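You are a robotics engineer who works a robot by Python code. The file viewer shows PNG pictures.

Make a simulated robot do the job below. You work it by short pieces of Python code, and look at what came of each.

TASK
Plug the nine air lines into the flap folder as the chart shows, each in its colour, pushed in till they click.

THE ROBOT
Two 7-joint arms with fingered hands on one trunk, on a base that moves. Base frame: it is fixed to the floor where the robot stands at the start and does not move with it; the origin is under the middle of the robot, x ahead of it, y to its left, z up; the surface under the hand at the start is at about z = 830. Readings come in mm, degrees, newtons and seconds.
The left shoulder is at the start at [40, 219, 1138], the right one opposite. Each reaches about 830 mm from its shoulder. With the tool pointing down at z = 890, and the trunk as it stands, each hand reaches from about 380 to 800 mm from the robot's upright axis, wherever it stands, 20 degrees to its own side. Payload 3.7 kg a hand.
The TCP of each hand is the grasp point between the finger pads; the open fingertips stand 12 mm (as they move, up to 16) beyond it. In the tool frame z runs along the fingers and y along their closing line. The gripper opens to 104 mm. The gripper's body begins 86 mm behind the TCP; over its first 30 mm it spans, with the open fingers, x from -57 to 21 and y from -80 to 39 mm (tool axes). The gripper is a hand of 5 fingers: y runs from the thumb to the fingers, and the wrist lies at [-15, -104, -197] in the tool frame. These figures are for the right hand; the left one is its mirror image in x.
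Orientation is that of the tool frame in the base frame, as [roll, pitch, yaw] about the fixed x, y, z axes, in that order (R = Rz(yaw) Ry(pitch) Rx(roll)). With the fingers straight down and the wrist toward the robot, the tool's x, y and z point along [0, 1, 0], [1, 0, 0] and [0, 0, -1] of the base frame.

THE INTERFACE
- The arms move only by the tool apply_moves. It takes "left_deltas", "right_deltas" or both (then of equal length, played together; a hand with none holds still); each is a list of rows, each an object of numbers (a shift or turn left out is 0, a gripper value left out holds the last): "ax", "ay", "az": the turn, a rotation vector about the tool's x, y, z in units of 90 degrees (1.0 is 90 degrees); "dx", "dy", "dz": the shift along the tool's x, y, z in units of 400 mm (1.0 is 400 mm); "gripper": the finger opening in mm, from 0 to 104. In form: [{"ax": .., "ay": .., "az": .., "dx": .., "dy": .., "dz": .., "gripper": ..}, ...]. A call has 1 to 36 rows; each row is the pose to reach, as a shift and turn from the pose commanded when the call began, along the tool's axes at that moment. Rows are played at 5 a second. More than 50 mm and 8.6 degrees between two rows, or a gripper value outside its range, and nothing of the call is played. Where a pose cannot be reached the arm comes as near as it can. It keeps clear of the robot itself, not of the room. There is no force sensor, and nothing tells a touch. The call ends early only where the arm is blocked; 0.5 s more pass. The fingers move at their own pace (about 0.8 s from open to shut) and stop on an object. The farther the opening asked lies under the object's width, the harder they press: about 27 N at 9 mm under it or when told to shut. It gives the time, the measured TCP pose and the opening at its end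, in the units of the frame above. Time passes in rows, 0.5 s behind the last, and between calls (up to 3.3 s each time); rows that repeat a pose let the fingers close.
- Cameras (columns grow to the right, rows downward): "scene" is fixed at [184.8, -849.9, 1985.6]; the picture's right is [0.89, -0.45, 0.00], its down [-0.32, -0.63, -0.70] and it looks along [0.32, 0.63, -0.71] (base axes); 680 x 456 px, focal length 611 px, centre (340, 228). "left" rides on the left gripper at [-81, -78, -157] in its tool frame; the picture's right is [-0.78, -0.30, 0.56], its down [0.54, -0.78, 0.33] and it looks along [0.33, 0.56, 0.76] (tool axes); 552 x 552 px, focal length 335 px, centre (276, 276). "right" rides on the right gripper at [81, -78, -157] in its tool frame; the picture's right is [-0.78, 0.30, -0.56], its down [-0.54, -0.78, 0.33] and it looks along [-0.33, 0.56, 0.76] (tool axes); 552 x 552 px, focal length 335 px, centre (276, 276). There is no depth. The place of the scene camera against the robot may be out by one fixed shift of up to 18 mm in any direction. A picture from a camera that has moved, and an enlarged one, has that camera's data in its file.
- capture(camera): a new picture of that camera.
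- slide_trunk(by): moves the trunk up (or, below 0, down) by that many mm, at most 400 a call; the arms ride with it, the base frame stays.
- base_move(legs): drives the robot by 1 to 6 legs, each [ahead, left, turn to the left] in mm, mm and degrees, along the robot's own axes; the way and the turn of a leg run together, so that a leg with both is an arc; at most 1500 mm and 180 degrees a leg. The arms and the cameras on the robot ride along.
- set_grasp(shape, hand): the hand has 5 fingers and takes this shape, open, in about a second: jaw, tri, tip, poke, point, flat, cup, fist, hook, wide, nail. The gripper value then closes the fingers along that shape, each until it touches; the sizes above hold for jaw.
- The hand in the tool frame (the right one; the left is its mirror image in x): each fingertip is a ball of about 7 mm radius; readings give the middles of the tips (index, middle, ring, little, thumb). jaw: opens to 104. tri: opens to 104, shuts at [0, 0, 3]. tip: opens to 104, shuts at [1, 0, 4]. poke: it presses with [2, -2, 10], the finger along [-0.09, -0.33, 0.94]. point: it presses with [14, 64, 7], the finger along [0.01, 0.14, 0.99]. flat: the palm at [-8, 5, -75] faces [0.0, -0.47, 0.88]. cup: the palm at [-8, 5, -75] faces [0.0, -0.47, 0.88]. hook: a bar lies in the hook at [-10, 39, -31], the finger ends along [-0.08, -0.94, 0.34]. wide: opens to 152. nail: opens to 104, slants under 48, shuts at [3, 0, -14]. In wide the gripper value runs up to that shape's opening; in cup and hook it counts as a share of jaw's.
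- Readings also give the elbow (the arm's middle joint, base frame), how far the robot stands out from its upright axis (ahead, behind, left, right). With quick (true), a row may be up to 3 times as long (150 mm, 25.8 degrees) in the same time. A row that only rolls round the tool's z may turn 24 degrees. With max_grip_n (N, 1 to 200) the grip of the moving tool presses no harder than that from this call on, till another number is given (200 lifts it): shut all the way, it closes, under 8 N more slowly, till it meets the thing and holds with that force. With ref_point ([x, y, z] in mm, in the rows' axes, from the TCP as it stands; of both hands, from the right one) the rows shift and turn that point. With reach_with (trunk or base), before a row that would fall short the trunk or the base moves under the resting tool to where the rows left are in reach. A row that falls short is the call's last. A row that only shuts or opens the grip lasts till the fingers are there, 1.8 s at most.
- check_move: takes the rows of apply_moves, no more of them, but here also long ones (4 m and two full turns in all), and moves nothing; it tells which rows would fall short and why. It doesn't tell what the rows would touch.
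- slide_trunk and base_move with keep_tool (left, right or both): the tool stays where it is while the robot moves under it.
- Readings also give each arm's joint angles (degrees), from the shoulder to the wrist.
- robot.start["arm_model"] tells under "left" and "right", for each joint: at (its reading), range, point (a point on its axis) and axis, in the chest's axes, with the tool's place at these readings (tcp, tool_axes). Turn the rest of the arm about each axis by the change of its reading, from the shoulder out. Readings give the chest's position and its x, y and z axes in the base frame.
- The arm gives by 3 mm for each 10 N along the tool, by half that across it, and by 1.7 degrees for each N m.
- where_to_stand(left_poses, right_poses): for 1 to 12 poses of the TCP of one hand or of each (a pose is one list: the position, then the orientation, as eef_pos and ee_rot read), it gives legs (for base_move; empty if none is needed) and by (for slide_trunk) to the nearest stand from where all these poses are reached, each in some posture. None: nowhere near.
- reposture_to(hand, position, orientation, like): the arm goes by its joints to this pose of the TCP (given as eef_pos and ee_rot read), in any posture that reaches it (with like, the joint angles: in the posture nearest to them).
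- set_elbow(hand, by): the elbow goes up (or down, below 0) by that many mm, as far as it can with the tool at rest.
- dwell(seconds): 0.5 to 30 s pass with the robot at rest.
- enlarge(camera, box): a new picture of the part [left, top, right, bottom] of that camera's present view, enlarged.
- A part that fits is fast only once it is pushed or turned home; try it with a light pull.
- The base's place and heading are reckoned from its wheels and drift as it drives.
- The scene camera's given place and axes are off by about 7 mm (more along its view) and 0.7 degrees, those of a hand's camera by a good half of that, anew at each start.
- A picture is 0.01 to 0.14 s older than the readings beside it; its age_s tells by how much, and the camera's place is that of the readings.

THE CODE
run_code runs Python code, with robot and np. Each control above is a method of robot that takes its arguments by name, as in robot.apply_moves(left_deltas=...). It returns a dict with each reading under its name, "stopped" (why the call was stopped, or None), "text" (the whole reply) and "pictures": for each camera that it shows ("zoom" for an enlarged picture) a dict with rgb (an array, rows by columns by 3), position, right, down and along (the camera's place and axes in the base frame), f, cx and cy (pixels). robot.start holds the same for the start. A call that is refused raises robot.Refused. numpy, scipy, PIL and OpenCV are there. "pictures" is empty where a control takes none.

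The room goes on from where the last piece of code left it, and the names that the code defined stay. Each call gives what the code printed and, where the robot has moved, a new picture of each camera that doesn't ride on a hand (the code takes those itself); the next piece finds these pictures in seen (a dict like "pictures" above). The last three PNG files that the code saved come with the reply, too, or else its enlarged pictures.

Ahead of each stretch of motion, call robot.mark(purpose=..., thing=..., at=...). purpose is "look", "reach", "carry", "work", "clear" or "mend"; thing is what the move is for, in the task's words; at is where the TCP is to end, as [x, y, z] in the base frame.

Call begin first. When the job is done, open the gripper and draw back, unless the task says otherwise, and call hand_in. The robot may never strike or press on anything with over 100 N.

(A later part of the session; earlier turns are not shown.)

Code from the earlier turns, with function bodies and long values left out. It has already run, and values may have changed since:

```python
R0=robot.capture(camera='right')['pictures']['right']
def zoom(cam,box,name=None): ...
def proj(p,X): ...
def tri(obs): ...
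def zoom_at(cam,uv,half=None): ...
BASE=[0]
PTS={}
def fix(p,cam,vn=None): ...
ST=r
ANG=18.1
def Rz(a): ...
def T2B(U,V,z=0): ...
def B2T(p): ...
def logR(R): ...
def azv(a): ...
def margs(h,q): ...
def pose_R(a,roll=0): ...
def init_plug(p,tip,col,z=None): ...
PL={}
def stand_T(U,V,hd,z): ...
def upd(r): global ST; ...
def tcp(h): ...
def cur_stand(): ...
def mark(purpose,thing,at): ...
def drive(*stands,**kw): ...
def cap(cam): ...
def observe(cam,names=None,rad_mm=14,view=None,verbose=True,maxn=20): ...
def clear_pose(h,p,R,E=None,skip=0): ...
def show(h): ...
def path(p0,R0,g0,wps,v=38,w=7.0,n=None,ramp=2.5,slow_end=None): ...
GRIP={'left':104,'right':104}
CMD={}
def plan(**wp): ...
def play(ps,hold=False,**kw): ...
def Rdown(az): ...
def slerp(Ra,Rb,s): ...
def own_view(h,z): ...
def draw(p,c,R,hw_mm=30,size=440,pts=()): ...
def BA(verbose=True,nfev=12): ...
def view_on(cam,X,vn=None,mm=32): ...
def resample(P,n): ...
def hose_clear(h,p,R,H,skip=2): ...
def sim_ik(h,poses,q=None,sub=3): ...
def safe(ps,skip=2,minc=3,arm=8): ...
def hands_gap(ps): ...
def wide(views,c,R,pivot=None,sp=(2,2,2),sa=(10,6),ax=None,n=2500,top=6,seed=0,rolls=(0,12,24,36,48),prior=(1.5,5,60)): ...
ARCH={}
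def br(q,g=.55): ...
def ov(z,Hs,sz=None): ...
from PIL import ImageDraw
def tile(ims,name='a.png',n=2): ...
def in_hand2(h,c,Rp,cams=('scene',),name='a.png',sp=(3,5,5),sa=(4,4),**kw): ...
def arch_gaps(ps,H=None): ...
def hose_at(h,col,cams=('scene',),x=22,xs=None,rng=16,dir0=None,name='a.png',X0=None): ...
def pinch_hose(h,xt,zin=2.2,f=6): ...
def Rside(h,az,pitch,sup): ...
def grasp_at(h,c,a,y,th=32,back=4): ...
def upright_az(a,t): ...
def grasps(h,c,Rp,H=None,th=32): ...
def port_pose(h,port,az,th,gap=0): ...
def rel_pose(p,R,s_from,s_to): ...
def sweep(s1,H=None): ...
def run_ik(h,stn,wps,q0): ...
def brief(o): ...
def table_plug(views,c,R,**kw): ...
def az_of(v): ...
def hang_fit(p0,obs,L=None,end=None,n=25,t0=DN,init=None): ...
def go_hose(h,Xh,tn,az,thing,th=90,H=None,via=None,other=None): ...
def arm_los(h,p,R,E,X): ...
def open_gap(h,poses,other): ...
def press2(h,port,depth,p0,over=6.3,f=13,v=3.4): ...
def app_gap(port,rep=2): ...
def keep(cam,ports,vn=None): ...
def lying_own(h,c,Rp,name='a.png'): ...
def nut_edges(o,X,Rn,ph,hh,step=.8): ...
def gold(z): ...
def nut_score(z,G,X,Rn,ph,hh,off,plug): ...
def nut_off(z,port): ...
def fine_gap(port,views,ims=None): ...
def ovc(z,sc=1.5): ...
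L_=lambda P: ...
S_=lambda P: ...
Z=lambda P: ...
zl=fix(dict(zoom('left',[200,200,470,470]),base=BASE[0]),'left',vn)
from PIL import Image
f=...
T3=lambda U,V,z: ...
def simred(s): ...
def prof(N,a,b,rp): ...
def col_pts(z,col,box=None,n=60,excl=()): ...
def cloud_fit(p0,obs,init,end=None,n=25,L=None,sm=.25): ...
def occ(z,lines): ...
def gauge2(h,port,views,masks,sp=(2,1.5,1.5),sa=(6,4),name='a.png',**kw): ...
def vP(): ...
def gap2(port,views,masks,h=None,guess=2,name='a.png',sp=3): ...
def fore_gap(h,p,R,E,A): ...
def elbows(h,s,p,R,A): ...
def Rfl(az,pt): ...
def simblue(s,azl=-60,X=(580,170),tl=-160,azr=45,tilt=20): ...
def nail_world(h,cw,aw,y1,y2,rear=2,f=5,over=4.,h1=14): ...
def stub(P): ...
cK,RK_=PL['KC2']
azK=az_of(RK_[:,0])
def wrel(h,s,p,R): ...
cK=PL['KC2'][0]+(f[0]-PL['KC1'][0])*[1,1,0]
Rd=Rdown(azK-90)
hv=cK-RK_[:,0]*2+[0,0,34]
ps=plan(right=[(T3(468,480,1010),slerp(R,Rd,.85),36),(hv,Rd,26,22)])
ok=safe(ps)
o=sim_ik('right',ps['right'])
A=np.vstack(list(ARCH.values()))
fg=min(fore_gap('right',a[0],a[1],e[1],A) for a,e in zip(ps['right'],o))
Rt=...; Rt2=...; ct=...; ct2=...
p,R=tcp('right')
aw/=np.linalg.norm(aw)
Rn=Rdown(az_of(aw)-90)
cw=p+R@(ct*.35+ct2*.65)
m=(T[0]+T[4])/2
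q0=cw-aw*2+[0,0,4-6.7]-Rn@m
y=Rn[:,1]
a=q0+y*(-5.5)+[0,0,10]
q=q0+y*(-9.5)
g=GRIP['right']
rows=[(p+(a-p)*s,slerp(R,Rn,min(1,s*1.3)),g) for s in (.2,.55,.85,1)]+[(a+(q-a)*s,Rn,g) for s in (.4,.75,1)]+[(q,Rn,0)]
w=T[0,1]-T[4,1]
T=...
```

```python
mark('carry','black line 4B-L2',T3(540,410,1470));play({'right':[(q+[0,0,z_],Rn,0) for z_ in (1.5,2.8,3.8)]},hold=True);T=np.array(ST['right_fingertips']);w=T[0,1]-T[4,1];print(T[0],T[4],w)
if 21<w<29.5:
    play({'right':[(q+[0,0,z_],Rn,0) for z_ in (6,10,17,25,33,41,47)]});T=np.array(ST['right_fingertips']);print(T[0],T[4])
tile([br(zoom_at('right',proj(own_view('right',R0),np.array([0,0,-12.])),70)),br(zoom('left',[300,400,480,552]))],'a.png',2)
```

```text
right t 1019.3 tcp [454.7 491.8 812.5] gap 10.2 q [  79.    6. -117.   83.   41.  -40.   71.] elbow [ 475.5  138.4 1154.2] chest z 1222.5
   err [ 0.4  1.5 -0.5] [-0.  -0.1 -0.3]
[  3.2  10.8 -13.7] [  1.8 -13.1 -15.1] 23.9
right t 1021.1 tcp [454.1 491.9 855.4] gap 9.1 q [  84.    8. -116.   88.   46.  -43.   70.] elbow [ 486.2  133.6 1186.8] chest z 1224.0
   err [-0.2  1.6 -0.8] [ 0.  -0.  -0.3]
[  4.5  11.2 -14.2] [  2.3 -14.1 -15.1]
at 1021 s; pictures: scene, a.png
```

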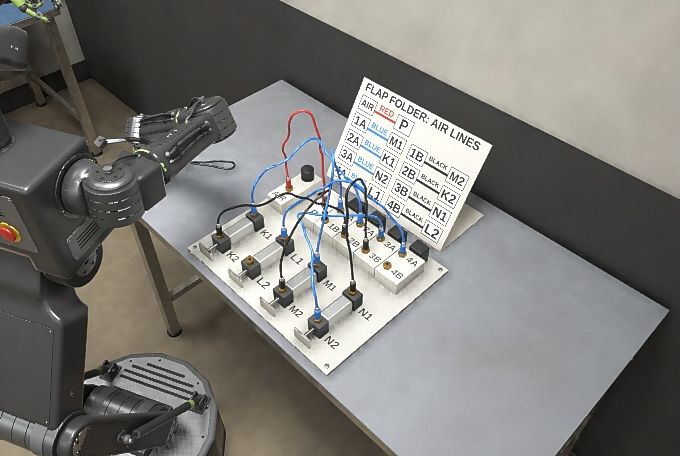

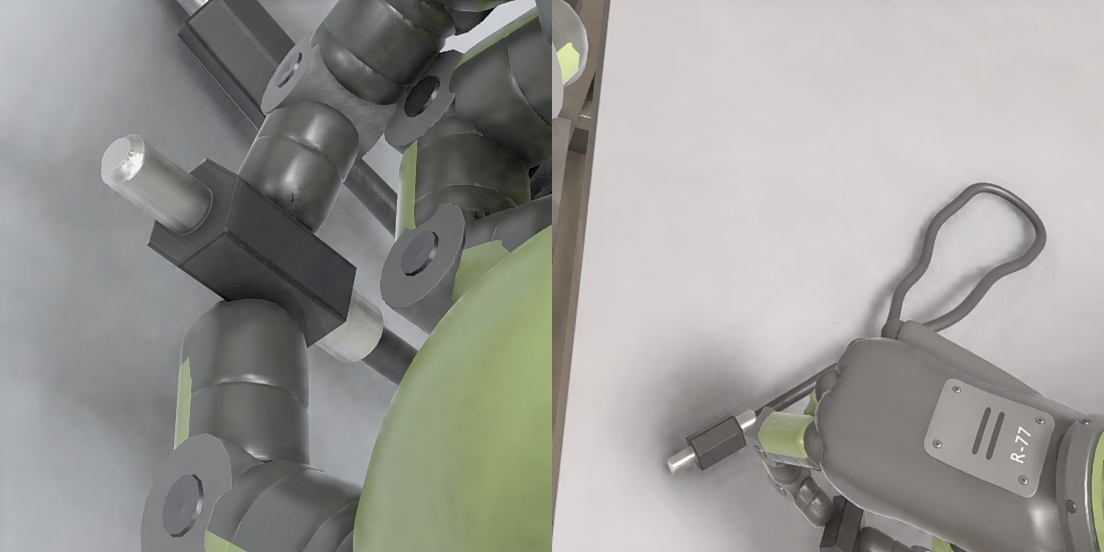

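```python
p,R=tcp('right');N=30;sz=prof(N,0,23,3.5);s1=prof(N,2,18,3);s2=prof(N,16,30,6.5);r1=prof(N,0,13,2.5);r2=prof(N,3,22,4)
A1=T3(525,455,0);A2=T3(575,400,0);R1=Rside('right',az_of(R[:,0]),20,0);rowsR=[];daz=128-az_of(R[:,0])
for i in range(N):
    P=p*[1,1,0]+(A1-p*[1,1,0])*s1[i]+(A2-A1)*s2[i]+[0,0,p[2]+(1468-p[2])*sz[i]];rowsR.append((P,Rz(daz*r2[i])@slerp(R,R1,r1[i]),0))
pl=path(*tcp('left'),GRIP['left'],[(T3(500,505,1335),Rside('left',-55,12,0),36)],n=11);ps={'right':rowsR,'left':[(*tcp('left'),GRIP['left'])]*(N-11)+pl}
ok=safe(ps);o=sim_ik('right',rowsR);fg=min(fore_gap('right',a[0],a[1],e[1],A) for a,e in zip(rowsR,o));print(hands_gap(ps),arch_gaps(ps),fg,[int(margs('right',a[0])) for a in o],max(np.degrees(np.linalg.norm(logR(a[1]@b[1].T))) for a,b in zip(rowsR,rowsR[1:])))
if ok and hands_gap(ps)>30 and fg>15:
    mark('carry','black line 4B-L2',rowsR[-1][0]);play(ps);print(ST['right_fingertips'][0],ST['right_fingertips'][4])
    tile([cap('left'),cap('right')],'a.png',2)
```

```text
right 30 rows {'table': 44, 'board': 253, 'chart': 364, 'wall': 402, 'plugs': 249} arm 199 q [117.  33. -77.  64. 132. -57.  50.] elbow [ 479.  -16. 1354.] margin 30 max j2 36
left 30 rows {'table': 449, 'board': 587, 'chart': 648, 'wall': 546, 'plugs': 564} arm 487 q [114.  58. -93. 110.  81. -23. 109.] elbow [  40.  722. 1297.] margin 33 max j2 75
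163 {} 83 [30, 32, 34, 35, 38, 43, 48, 52, 46, 41, 37, 35, 34, 35, 35, 35, 36, 36, 36, 35, 34, 34, 33, 32, 32, 32, 31, 31, 31, 31] 6.80828709031214
right t 1028.5 tcp [ 578.5  396.9 1466.6] gap 9.4 q [117.  34. -77.  63. 133. -57.  50.] elbow [ 477.8  -20.6 1354.7] chest z 1222.3
   err [ 3.5 -3.1 -1.4] [0.  0.2 0.3]
left t 1028.5 tcp [ 500.   505.2 1335.6] gap 34.9 q [112.  58. -91. 111.  80. -25. 109.] elbow [  37.3  722.6 1295.6] chest z 1222.3
   err [0.  0.2 0.6] [ 0.1 -0.1  0. ]
[4.5, 11.2, -14.2] [2.3, -14.1, -15.1]
at 1029 s; pictures: scene, a.png
```

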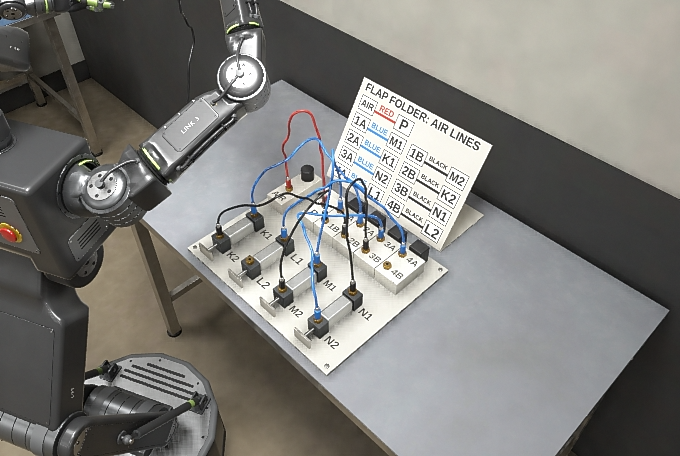

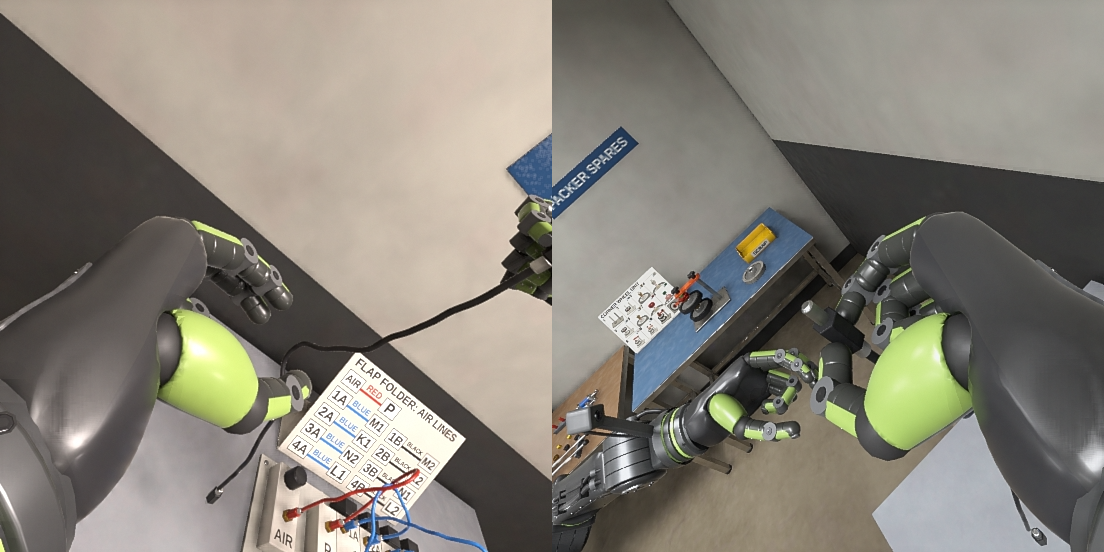

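```python
fl_,fr_=fix(cap('left'),'left'),fix(cap('right'),'right');zs_=fix(zoom('scene',[110,0,275,110]),'scene');tile([br(zs_,.5),br(fl_,.7),br(fr_,.7)],'a.png',2)
```

```text
at 1033 s; pictures: a.png
```

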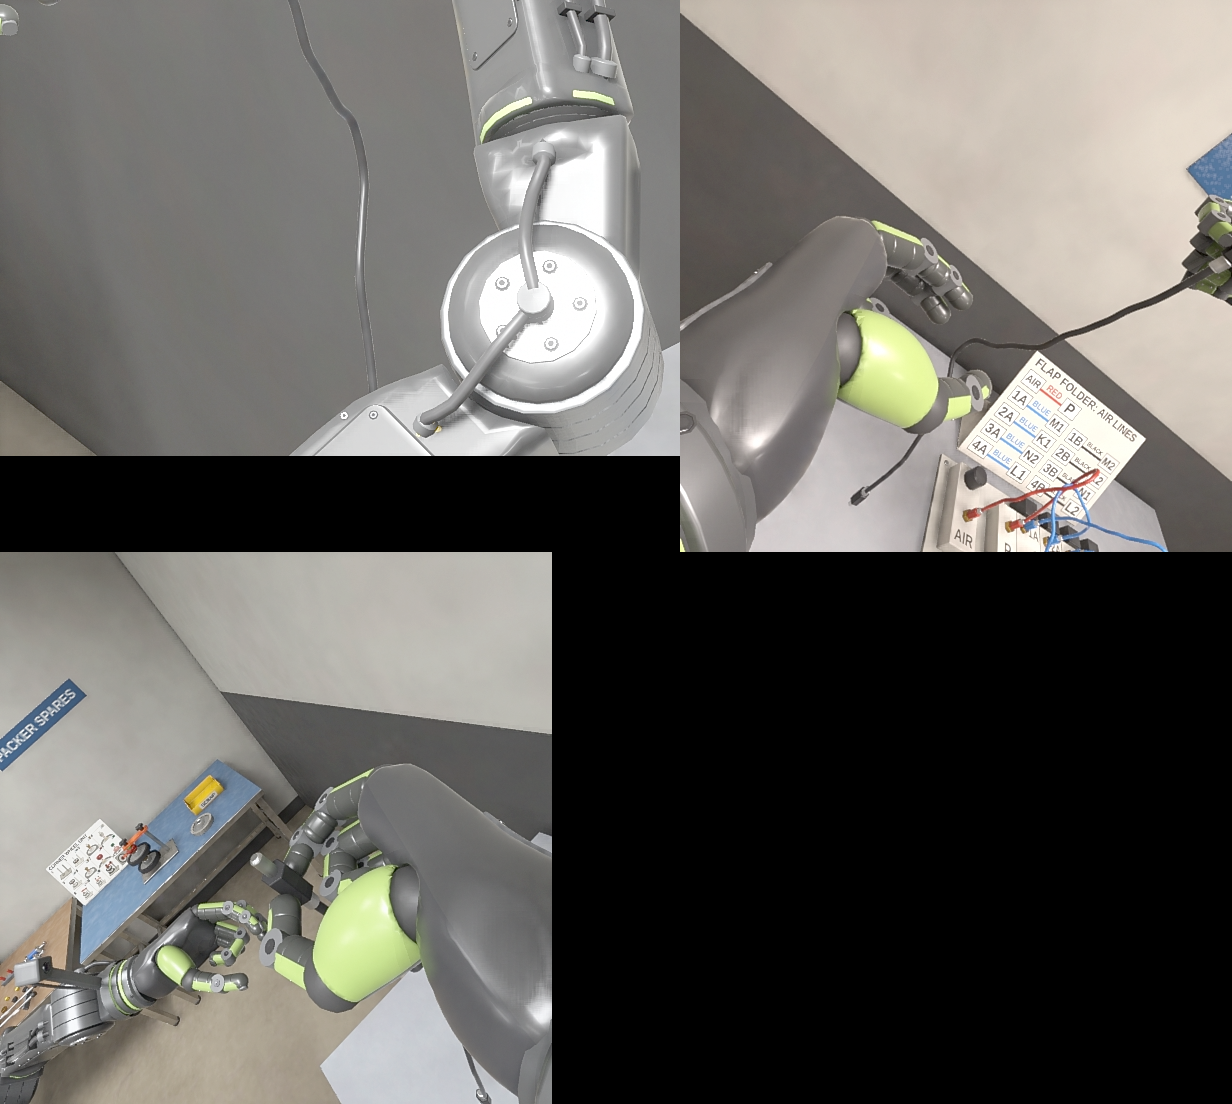

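```python
p,R=tcp('right');p0=p+R@np.array([-23,-1,-11.]);C,e=tri([(fl_,190,488),(fr_,481,540)]);print(B2T(C),e)
H=hang_fit(p0,[(fl_,[(530,270),(490,293),(450,312),(415,328),(385,341),(355,349),(320,346),(292,343),(276,352),(271,365)]),(fl_,[(241,436),(230,457),(210,474),(192,487)]),(zs_,[(295,2),(305,50),(325,90),(350,120),(364,170),(361,260),(366,330),(373,385)]),(fr_,[(467,498),(476,520),(481,538)])],end=C,init=np.array([p0,T3(590,415,1330),T3(625,440,1230),T3(590,410,1130),C]))
tile([ov(zs_,[H]),ov(fl_,[H]),ov(fr_,[H])],'a.png',3);Hs=resample(H,483);print([B2T(Hs[i]).round().tolist() for i in (80,112,140,241,482)])
```

```text
[573.1 372.4 982. ] [7.2, 7.2]
cost 156 [[592, 383, 1451], [597, 383, 1409], [604, 384, 1368], [610, 387, 1326], [619, 398, 1287], [638, 411, 1252], [654, 422, 1215], [644, 414, 1176], [627, 401, 1139], [613, 385, 1103], [590, 381, 1069], [582, 377, 1027], [572, 371, 987]]
[[604.0, 384.0, 1368.0], [609.0, 386.0, 1335.0], [613.0, 391.0, 1306.0], [653.0, 421.0, 1214.0], [572.0, 371.0, 987.0]]
at 1033 s; pictures: a.png
```

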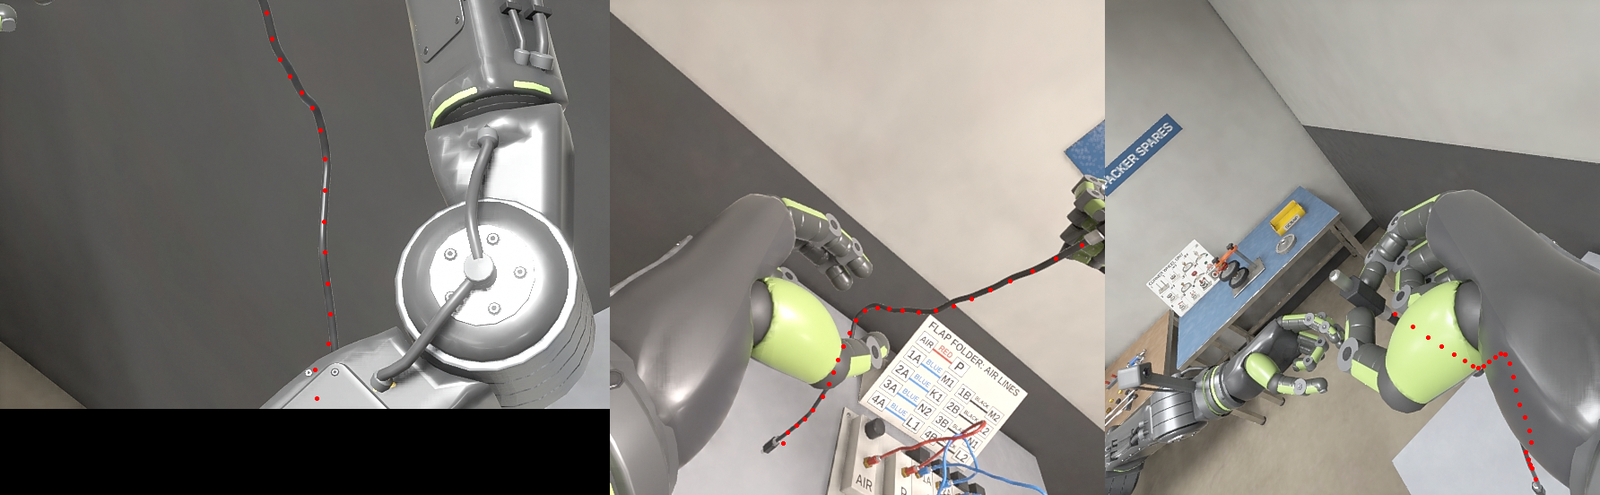

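```python
Xh=Hs[112];tn=Hs[127]-Hs[97];tn/=np.linalg.norm(tn);print(B2T(Xh),B2T(tn*100))
go_hose('left',Xh,tn,-45,'black line 4B-L2',th=88,H=H)
xt,dh=hose_at('left','black',cams=('scene','right'));tile([br(cap('left')),br(view_on('right',tcp('left')[0],mm=45))],'b.png',2)
```

```text
[ 608.5  385.9 1334.6] [ 14.3  12.1 -98.2]
left 10 rows {'table': 420, 'board': 480, 'chart': 515, 'wall': 448, 'plugs': 455} arm 370 q [ 89.  29. -74. 105.  12. -42. 154.] elbow [ 201.  660. 1224.] margin 18 max j2 57
89 {} [154, 135, 106, 81, 62, 47, 35, 23, 18, 16]
left t 1039.8 tcp [ 605.5  386.9 1333.9] gap 32.4 q [ 86.  28. -69. 106.  14. -44. 148.] elbow [ 199.9  660.  1207.1] chest z 1221.1
   err [-1.2 -0.8 -0.8] [0.  0.3 0.1]
hose at y,z [ 8.1 11.2] slopes [-0.  0.] score [53. -0. 15.]
at 1040 s; pictures: scene, a.png, b.png
```

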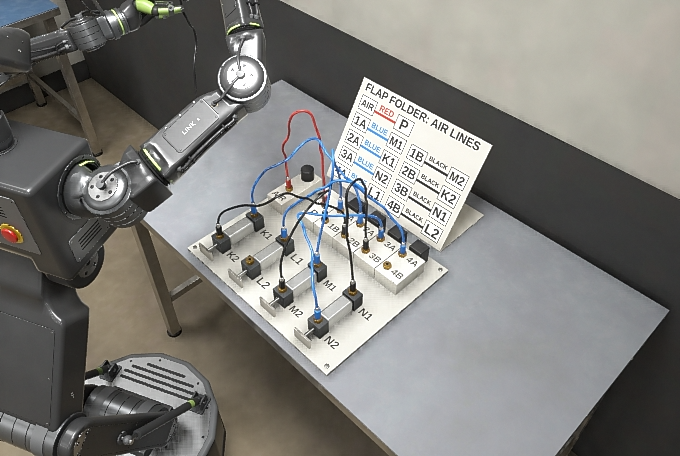

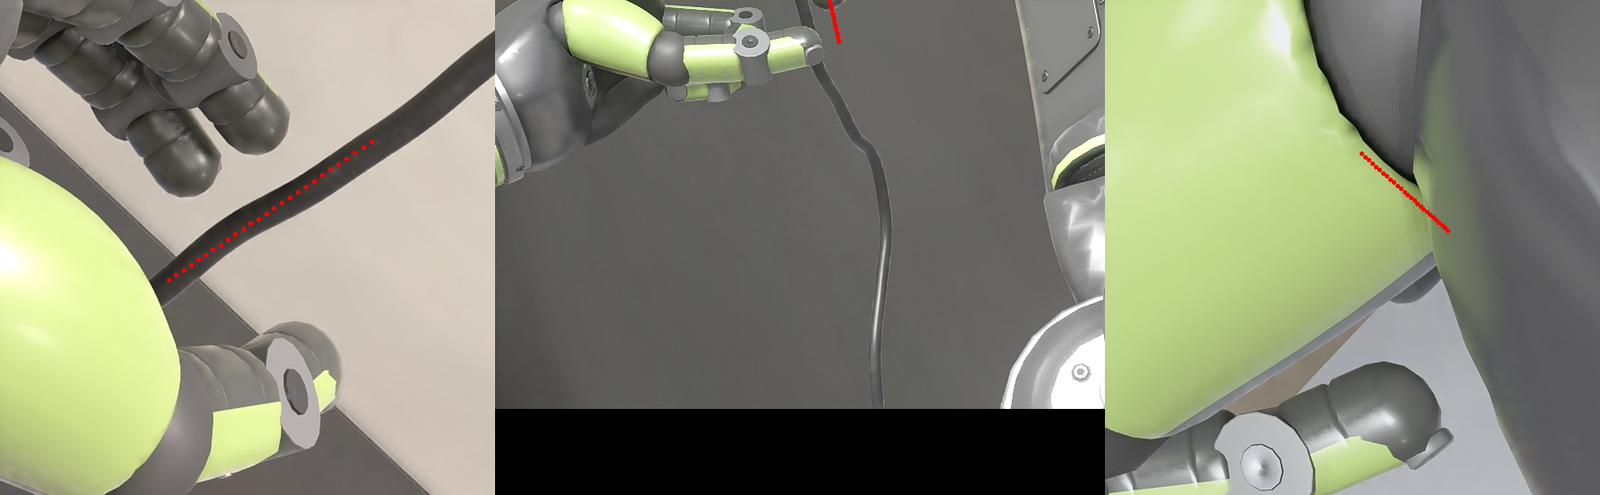

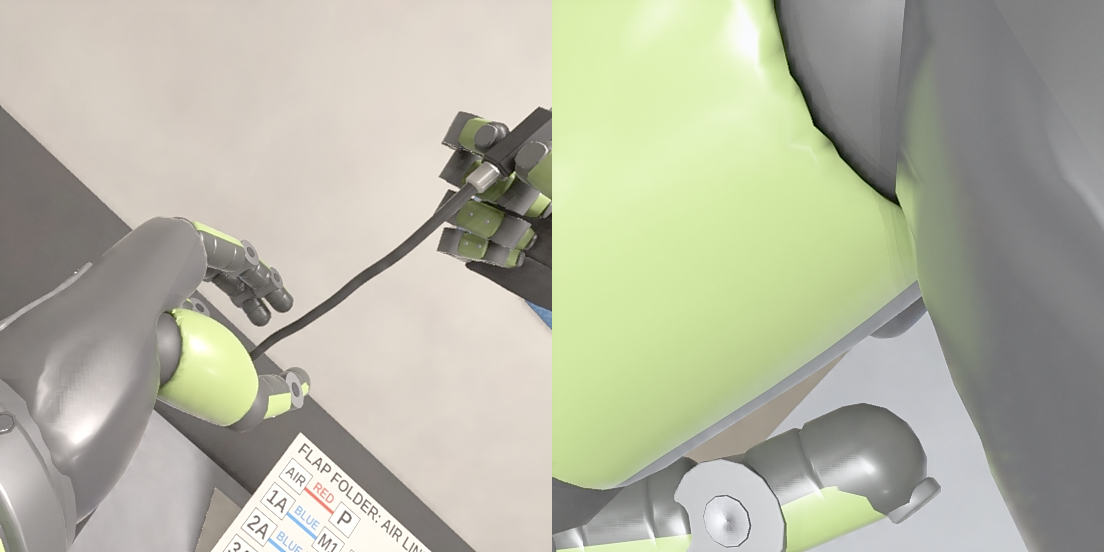

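```python
p,R=tcp('left');z=fix(zoom('scene',[150,0,222,48]),'scene');im=br(z,.45);d=ImageDraw.Draw(im)
for t_ in np.array(ST['left_fingertips'])[[0,1,4]]:
    X=p+R@t_;u,v=proj(z,X);r_=7*z['f']/((X-z['position'])@z['along']);d.ellipse([u-r_,v-r_,u+r_,v+r_],outline='yellow');print(round(u),round(v))
zo=own_view('left',zoom_at('left',proj(own_view('left',R0),np.array([0,0,2.6])),80));o=zo['position']
for zz,col in ((-4,'cyan'),(2.5,'red'),(9,'lime')):
    pts=[]
    for s_ in np.arange(-20,36,4.):
        X=xt+dh*s_;X=o+(X-o)*(zz-o[2])/(xt[2]-o[2]);pts.append(proj(z,p+R@X))
    for u,v in pts: d.ellipse([u-2,v-2,u+2,v+2],fill=col)
tile([im.resize((1020,684),Image.BICUBIC)],'a.png',1)
```

```text
305 -82
321 -19
280 74
at 1040 s; pictures: a.png
```

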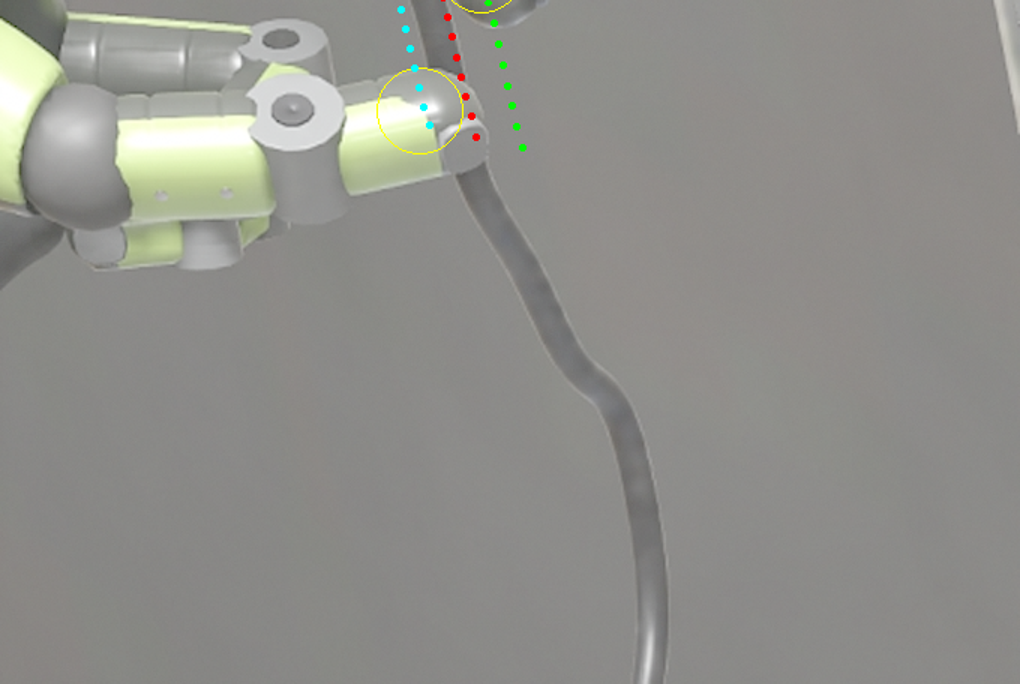

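```python
X=o+(xt-o)*(-2.3-o[2])/(xt[2]-o[2]);print(X);pinch_hose('left',np.array([0,X[1],X[2]]))
tile([br(zoom_at('left',proj(own_view('left',R0),np.array([0,0,2.6])),70)),br(zoom('scene',[150,0,222,48]),.45)],'a.png',2)
```

```text
[-6.6  1.3 -2.3]
left t 1041.6 tcp [ 602.1  391.6 1333.6] gap 0.1 q [ 86.  29. -69. 106.  15. -44. 148.] elbow [ 197.   658.7 1209. ] chest z 1221.1
[-10.2, 4.2, 4.8] [7.4, 4.9, 4.6] [-1.0, -13.2, 4.3]
at 1042 s; pictures: scene, a.png
```

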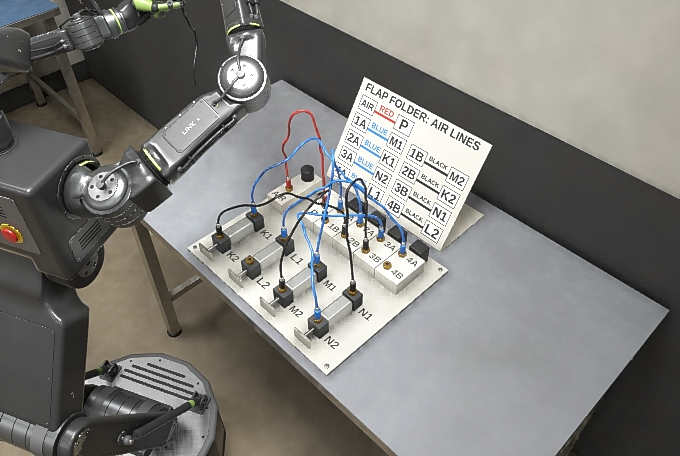

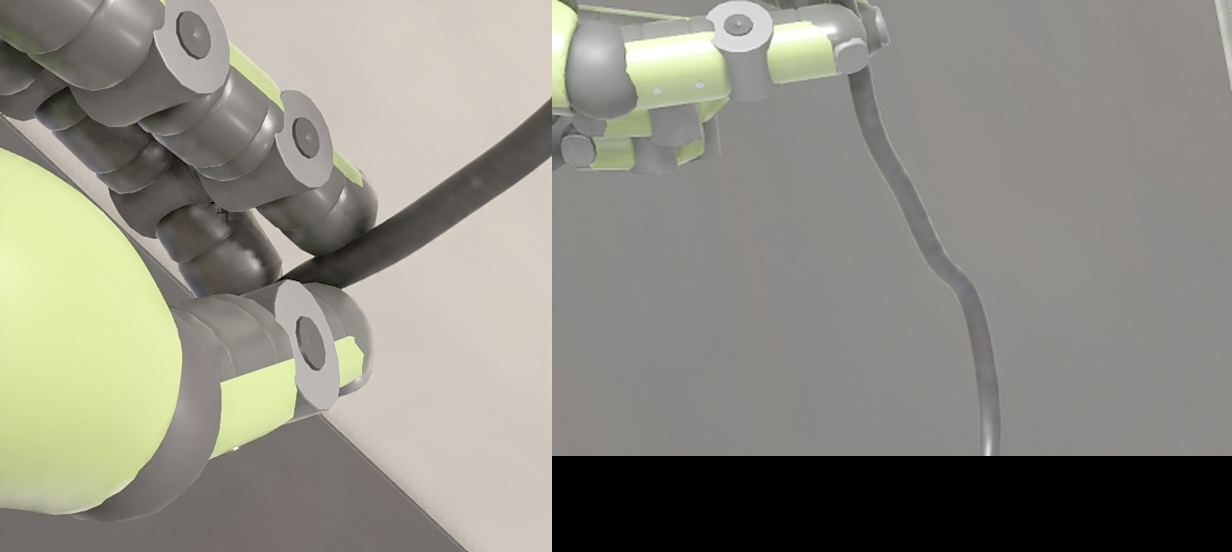

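```python
p,R=tcp('right');pl_,Rl=tcp('left');Rw=Rside('right',121,45,0)
wr=[(p-R[:,2]*58+[0,0,24],R,50,26),(T3(665,245,1440),slerp(R,Rw,.4),50),(T3(645,150,1265),Rw,50,34)]
rr=[(p,R,30),(p,R,48)]+path(p,R,48,wr);N=24;rr=rr+[rr[-1]]*(N-len(rr));Rh=Rside('left',-20,15,-55);ph=T3(605,385,1578);sr=prof(N,0,14,4);sx=prof(N,0,20,6.5);sz=prof(N,7,N,5)
rl=[(pl_+(ph-pl_)*[sx[i],sx[i],sz[i]],slerp(Rl,Rh,sr[i]),0) for i in range(N)]
ps={'left':rl,'right':rr};ok=safe(ps);print(hands_gap(ps),arch_gaps(ps))
def stub2(P,az): return np.array([P+azv(az+ANG)*a+[0,0,b] for a,b in [(30,20),(60,15),(90,-15),(105,-45),(130,-70),(145,-85)]])
cl=[hose_clear('right',a[0],a[1],stub2(b[0],-115),0)[0] for a,b in zip(rr,rl)][6:];print(cl);o=sim_ik('right',rr);print([int(margs('right',a[0])) for a in o]);o=sim_ik('left',rl);print([int(margs('left',a[0])) for a in o])
if ok and hands_gap(ps)>25 and min(cl)>25:
    mark('carry','black line 4B-L2',ph);play(ps);upd(robot.set_grasp(shape='tri',hand='right'));GRIP['right']=ST['right_finger_gap'];T=ST['left_fingertips'];print(T[0],T[1],T[4])
    tile([br(cap('left'),.7),br(cap('right'),.7)],'a.png',2)
```

```text
left 24 rows {'table': 419, 'board': 465, 'chart': 514, 'wall': 453, 'plugs': 440} arm 356 q [125.  17. -78.  78.  34. -45. 104.] elbow [ 197.  590. 1401.] margin 23 max j2 28
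right 24 rows {'table': 430, 'board': 346, 'chart': 310, 'wall': 327, 'plugs': 328} arm 284 q [109.  70. -82.  85. 123. -68.  28.] elbow [ 425. -193. 1264.] margin 28 max j2 70
92 {}
[144, 139, 133, 128, 123, 122, 116, 119, 141, 166, 180, 177, 176, 176, 178, 179, 181, 181]
[31, 31, 30, 30, 29, 28, 29, 30, 31, 32, 33, 34, 36, 37, 39, 40, 41, 41, 41, 41, 41, 41, 41, 41]
[23, 24, 25, 27, 29, 32, 34, 36, 36, 37, 37, 39, 40, 42, 44, 45, 44, 44, 43, 42, 41, 40, 40, 40]
left t 1049.4 tcp [ 604.6  384.6 1579.1] gap 0.1 q [125.  17. -78.  79.  34. -45. 105.] elbow [ 192.2  592.5 1403.9] chest z 1221.1
   err [-0.4 -0.4  1.1] [-0.3 -0.3 -0.1]
right t 1049.4 tcp [ 645.   153.2 1265.9] gap 50.3 q [109.  70. -82.  86. 123. -68.  28.] elbow [ 421.4 -194.9 1266.4] chest z 1221.1
   err [-0.   3.2  0.9] [ 0.2 -0.1  0.2]
[-10.2, 4.2, 4.8] [8.9, 5.3, 5.2] [-0.7, -10.7, 4.5]
at 1051 s; pictures: scene, a.png
```

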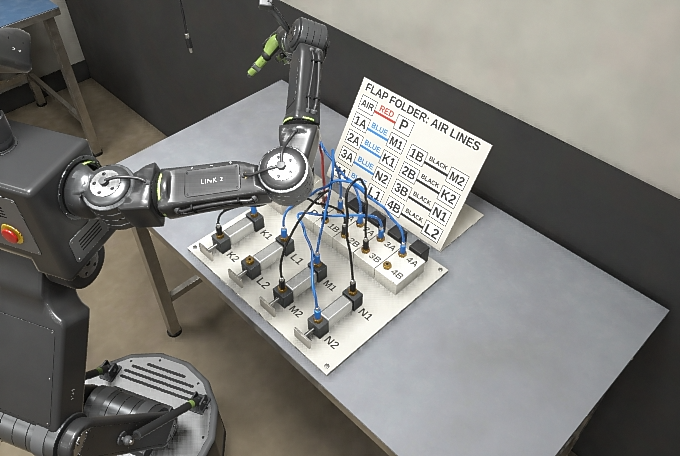

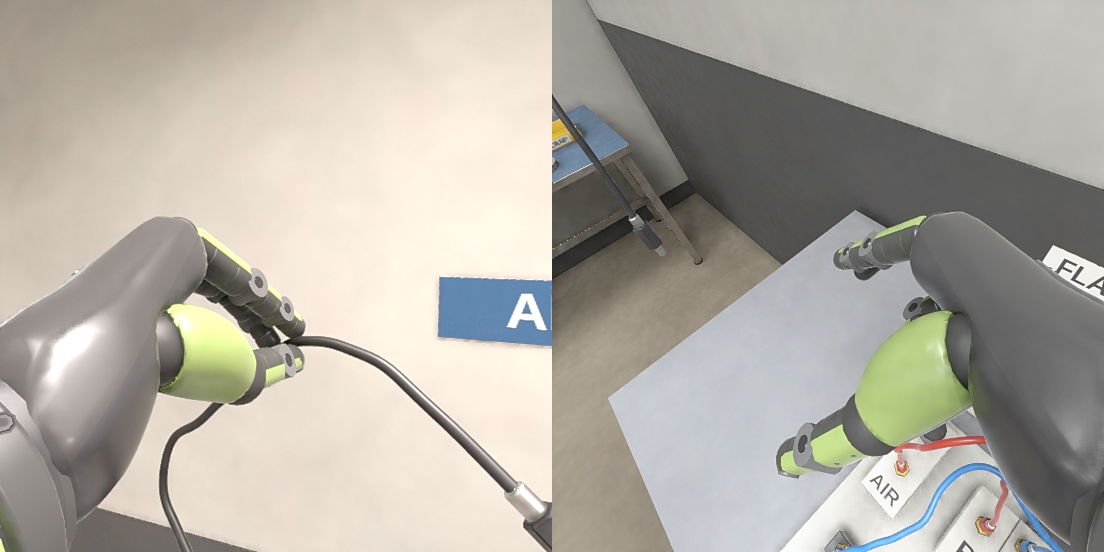

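```python
C,e=tri([(fix(cap('scene'),'scene'),188.5,43),(fix(cap('right'),'right'),95,236)]);print(B2T(C),e);S4=(25,-40,-6);s0=cur_stand()
A=np.vstack(list(ARCH.values()));tr=np.array([rel_pose(C-[0,0,27],np.eye(3),s0,s0+(np.r_[S4,s0[3]]-s0)*u)[0] for u in np.linspace(0,1,20)]);print(B2T(tr[-1]),'tip over arches',int(np.linalg.norm(tr[:,None]-A[None],axis=2).min()))
if sweep(S4)>15 and C[2]>1205:
    mark('carry','black line 4B-L2',PTS['4B']+[0,0,340]);r=drive(S4);CMD.clear();show('left');show('right');print(ST['left_fingertips']);observe('right')
    tile([br(cap('left'),.7),ovc(fix(cap('right'),'right'))],'b.png',2)
```

```text
[ 603.2  382.8 1230.1] [2.0, 2.0]
[ 583.6 -172.9 1203.1] tip over arches 66
sweep room/arch/forearm {'left': [430, 396, 387], 'right': [274, 105, 137]}
legs [[-75.6, -234.4, -31.9]] -> [  26.2  -42.5   -6.8 1220.9]
left t 1056.2 tcp [ 586.6 -173.5 1578.5] gap 0.1 q [125.  17. -78.  79.  35. -45. 104.] elbow [ 348.8  223.4 1403.4] chest z 1220.9
right t 1056.2 tcp [ 495.6 -392.4 1264.5] gap 96.4 q [109.  70. -82.  86. 123. -67.  28.] elbow [ 125.3 -561.2 1264.1] chest z 1220.9
[[-10.2, 4.2, 4.8], [8.9, 5.3, 5.2], [25.1, -3.7, -65.2], [36.7, -4.8, -70.6], [-0.7, -10.7, 4.5]]
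right [('4B', (0.9, -2.5)), ('L2', (2.4, -3.2))]
at 1058 s; pictures: scene, b.png
```

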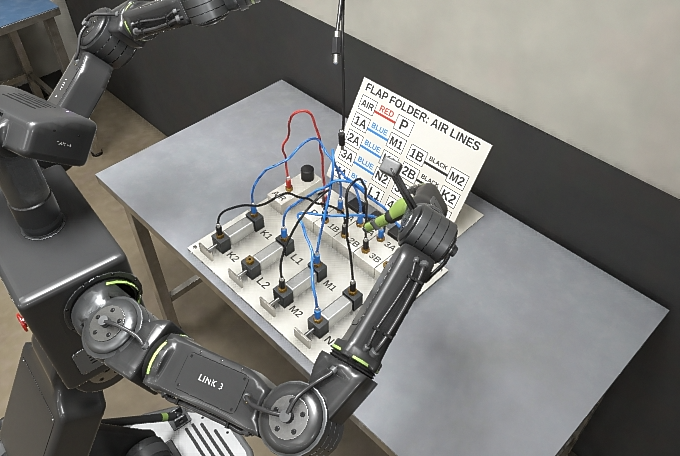

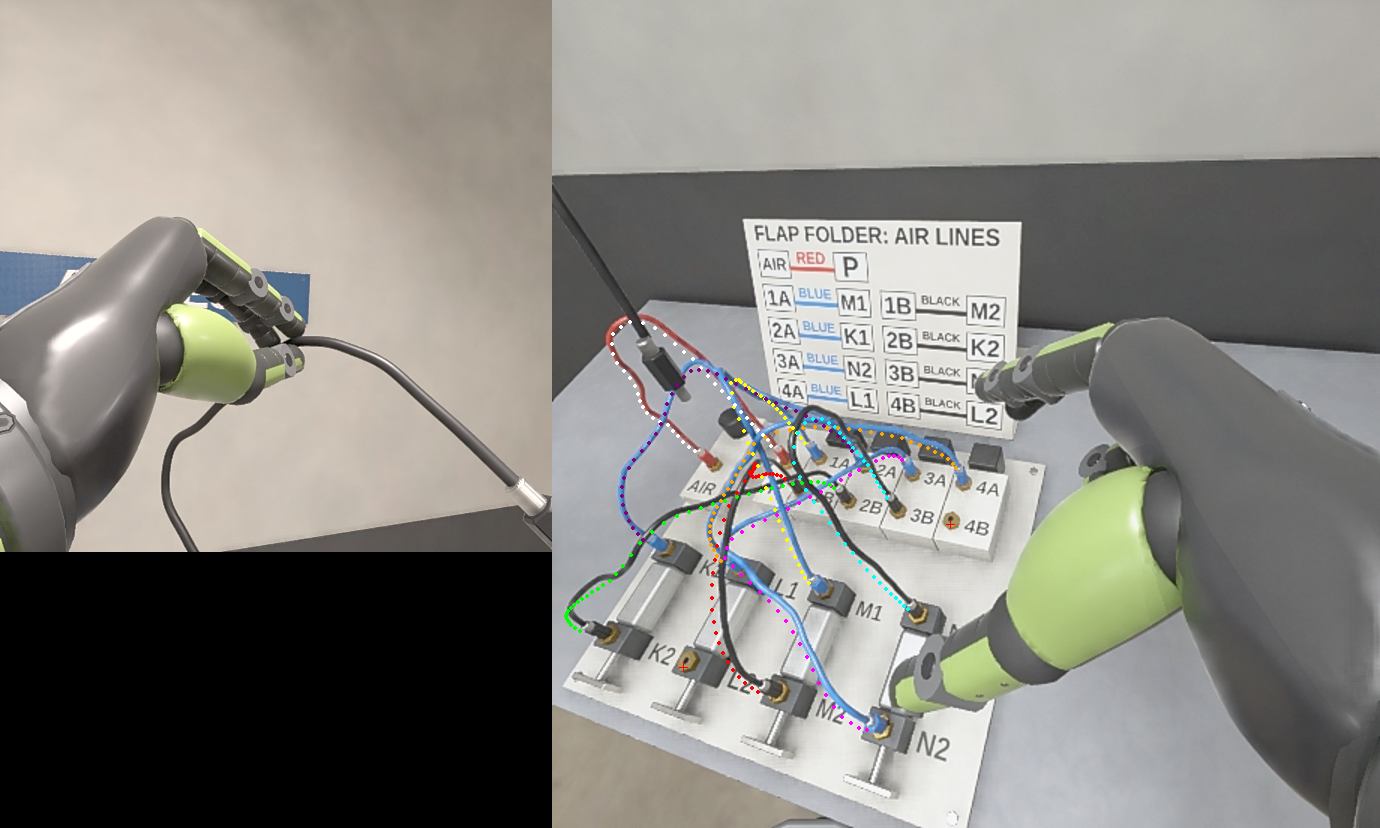

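```python
BA();fr_=fix(cap('right'),'right');zr_=fix(dict(zoom('right',[0,190,330,520]),base=BASE[0]),'right');ovc(zr_,1.7).save('b.png')
za=zoom_at('scene',(342,137));zb_=zoom_at('right',(75,243),46);tile([br(za,.6),br(zb_,.6)],'a.png',2)
```

```text
BA cost 409.1 n 2211 h [882.6 882.6 827.8] {'scene': [-13.0, 0.94, -8.26, -0.5, -0.24, -0.14], 'left': [0.05, -1.56, -1.13, 0.31, 0.12, -0.06], 'right': [-4.05, -1.4, 2.11, -0.11, 0.14, 0.39]} drift [5.76, 1.37, -0.28] last vn [[0.2, 0.6, -0.0, -0.0, -0.1, 0.0], [0.0, 0.0, 0.8, 0.1, 0.0, -0.0]] maxres 2.1
at 1063 s; pictures: b.png, a.png
```

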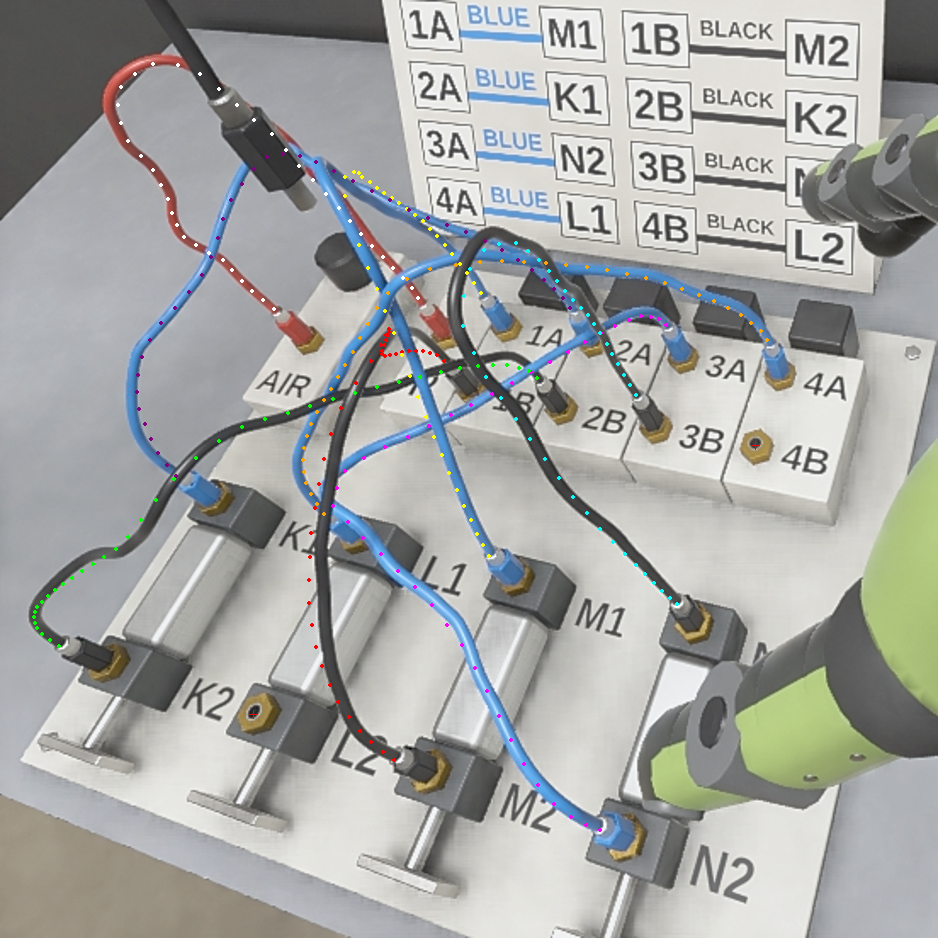

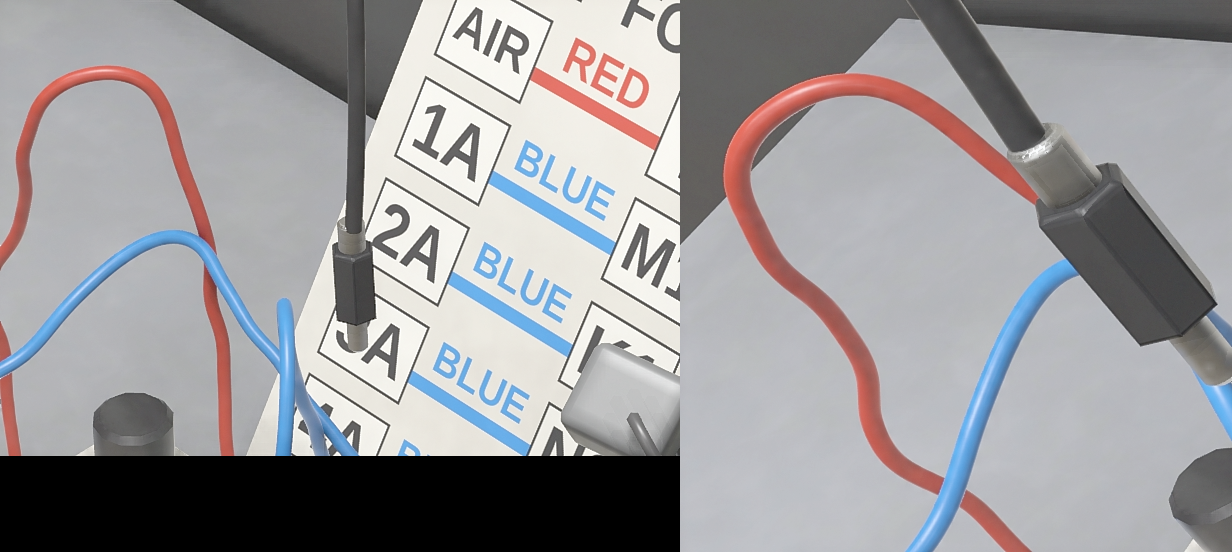

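```python
for th in (28,34,40,46):
    o=[]
    for t in (60,70,80,90,100):
        p,R=port_pose('right','4B',t,th);m=min((hose_clear('right',p,R,A_,0)+(k,)) for k,A_ in ARCH.items());cp=min(clear_pose('right',p,R,skip=2).items(),key=lambda a:a[1]);o.append(f"{t}:{m[0]}({m[2]},{m[1]}) {cp[0][:2]}{cp[1]}")
    print(th,' | '.join(o))
za=zoom_at('scene',(342,140));zb_=zoom_at('right',(92,243),46);tile([br(za,.6),br(zb_,.6)],'a.png',2)
```

```text
28 60:-7(3B,19) pl19 | 70:-7(3B,19) pl14 | 80:2(3B,19) pl9 | 90:0(4A,3) pl7 | 100:-5(4A,3) pl6
34 60:-7(3B,19) pl20 | 70:4(3B,19) pl15 | 80:10(4A,3) pl10 | 90:2(4A,3) pl7 | 100:-4(4A,3) pl5
40 60:3(3B,19) bo22 | 70:18(3B,19) pl16 | 80:14(4A,3) pl12 | 90:6(4A,3) pl8 | 100:-1(4A,3) pl4
46 60:16(3B,19) bo16 | 70:21(4A,2) bo18 | 80:16(4A,2) pl13 | 90:9(4A,3) pl8 | 100:1(4A,3) pl4
at 1067 s; pictures: a.png
```

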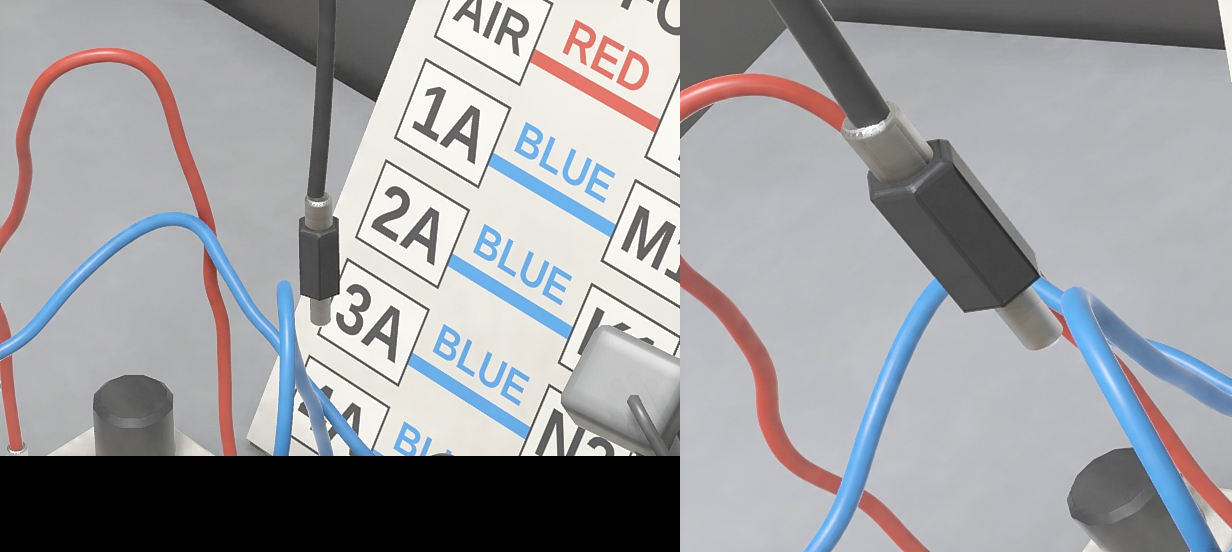

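```python
za=zoom_at('scene',(342,140));zb_=zoom_at('right',(92,243),46);za2=zoom_at('scene',(342,140));tile([br(za,.6),br(zb_,.6),br(za2,.6).crop((250,150,450,400))],'a.png',3);print(ST['left_fingertips'])
```

```text
[[-10.2, 4.2, 4.8], [8.9, 5.3, 5.2], [25.1, -3.7, -65.2], [36.7, -4.8, -70.6], [-0.7, -10.7, 4.5]]
at 1071 s; pictures: a.png
```

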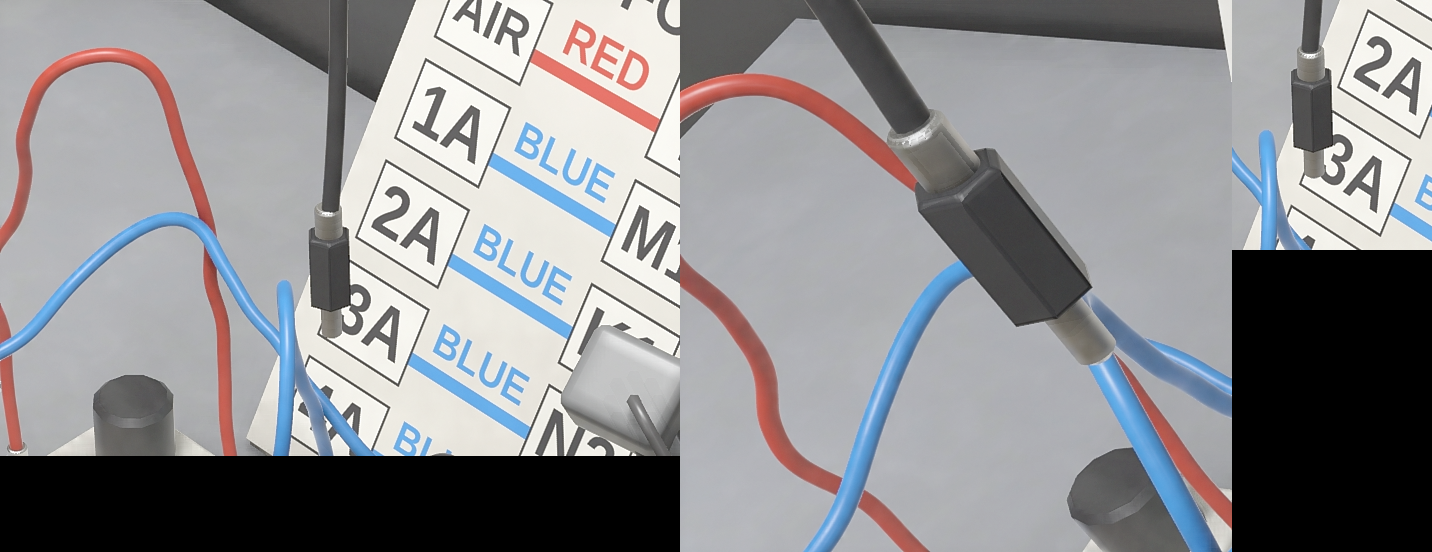

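```python
F1=fix(dict(za,base=BASE[0]),'scene');F2=fix(dict(zb_,base=BASE[0]),'right');F1['slack']=1.5;F2['slack']=.5
C,e1=tri([(F1,328,208),(F2,915-680,128)]);T_,e2=tri([(F1,332,333),(F2,1095-680,352)]);a=(T_-C)/np.linalg.norm(T_-C);print(e1,e2,np.linalg.norm(T_-C))
fs=wide([F1,F2],C+a*27,pose_R(a),sp=(2,2,2),sa=(4,4),n=2500,prior=(3,10,60));c,Rp,sc,off=fs[0];print(B2T(c),B2T(Rp[:,0]*100),np.round(sc));tile([draw(z,c+o,Rp,size=400) for z,o in zip([F1,F2],off)],'a.png',2)
ph=tcp('left')[0];Hs_=np.vstack([stub2(ph,-142),[c-Rp[:,0]*s_ for s_ in range(30,150,15)]]);Y=grasps('right',c,Rp,H=Hs_,th=42)
for k in range(6):
    p,R,t=grasp_at('right',c,Rp[:,0],Y[k],42,4.5);o=run_ik('right',stand_T(*cur_stand()),[(p,R)],ST['right_joint angles']);print(k,upright_az(Rp[:,0],t),brief(o),'los',arm_los('right',p,R,T2B(*o[-1][4]),c+Rp[:,0]*20),'stub',hose_clear('right',p,R,stub2(ph,-142),0))
```

```text
[1.0, 1.0] [0.5, 0.5] 52.47207317225613
[ 585.  -170.1 1224.9] [ -5.9 -10.2 -99.3] [111.  63.]
1 az 75 reach 51 hands 102 hose (17, 8) room 300 {}
2 az 15 reach 11 hands 55 hose (17, 8) room 299 {}
0 135 [67,7,E1304] los -18 stub (96, 19)
1 75 [69,44,E1329] los -19 stub (41, 18)
2 15 [70,12,E1370] los -8 stub (150, 18)
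3 -45 [72,1 ERR,E1377] los 5 stub (218, 19)
4 -105 [68,1 ERR,E1385] los 11 stub (215, 19)
5 -165 [67,1 ERR,E1295] los -16 stub (176, 19)
at 1071 s; pictures: a.png
```

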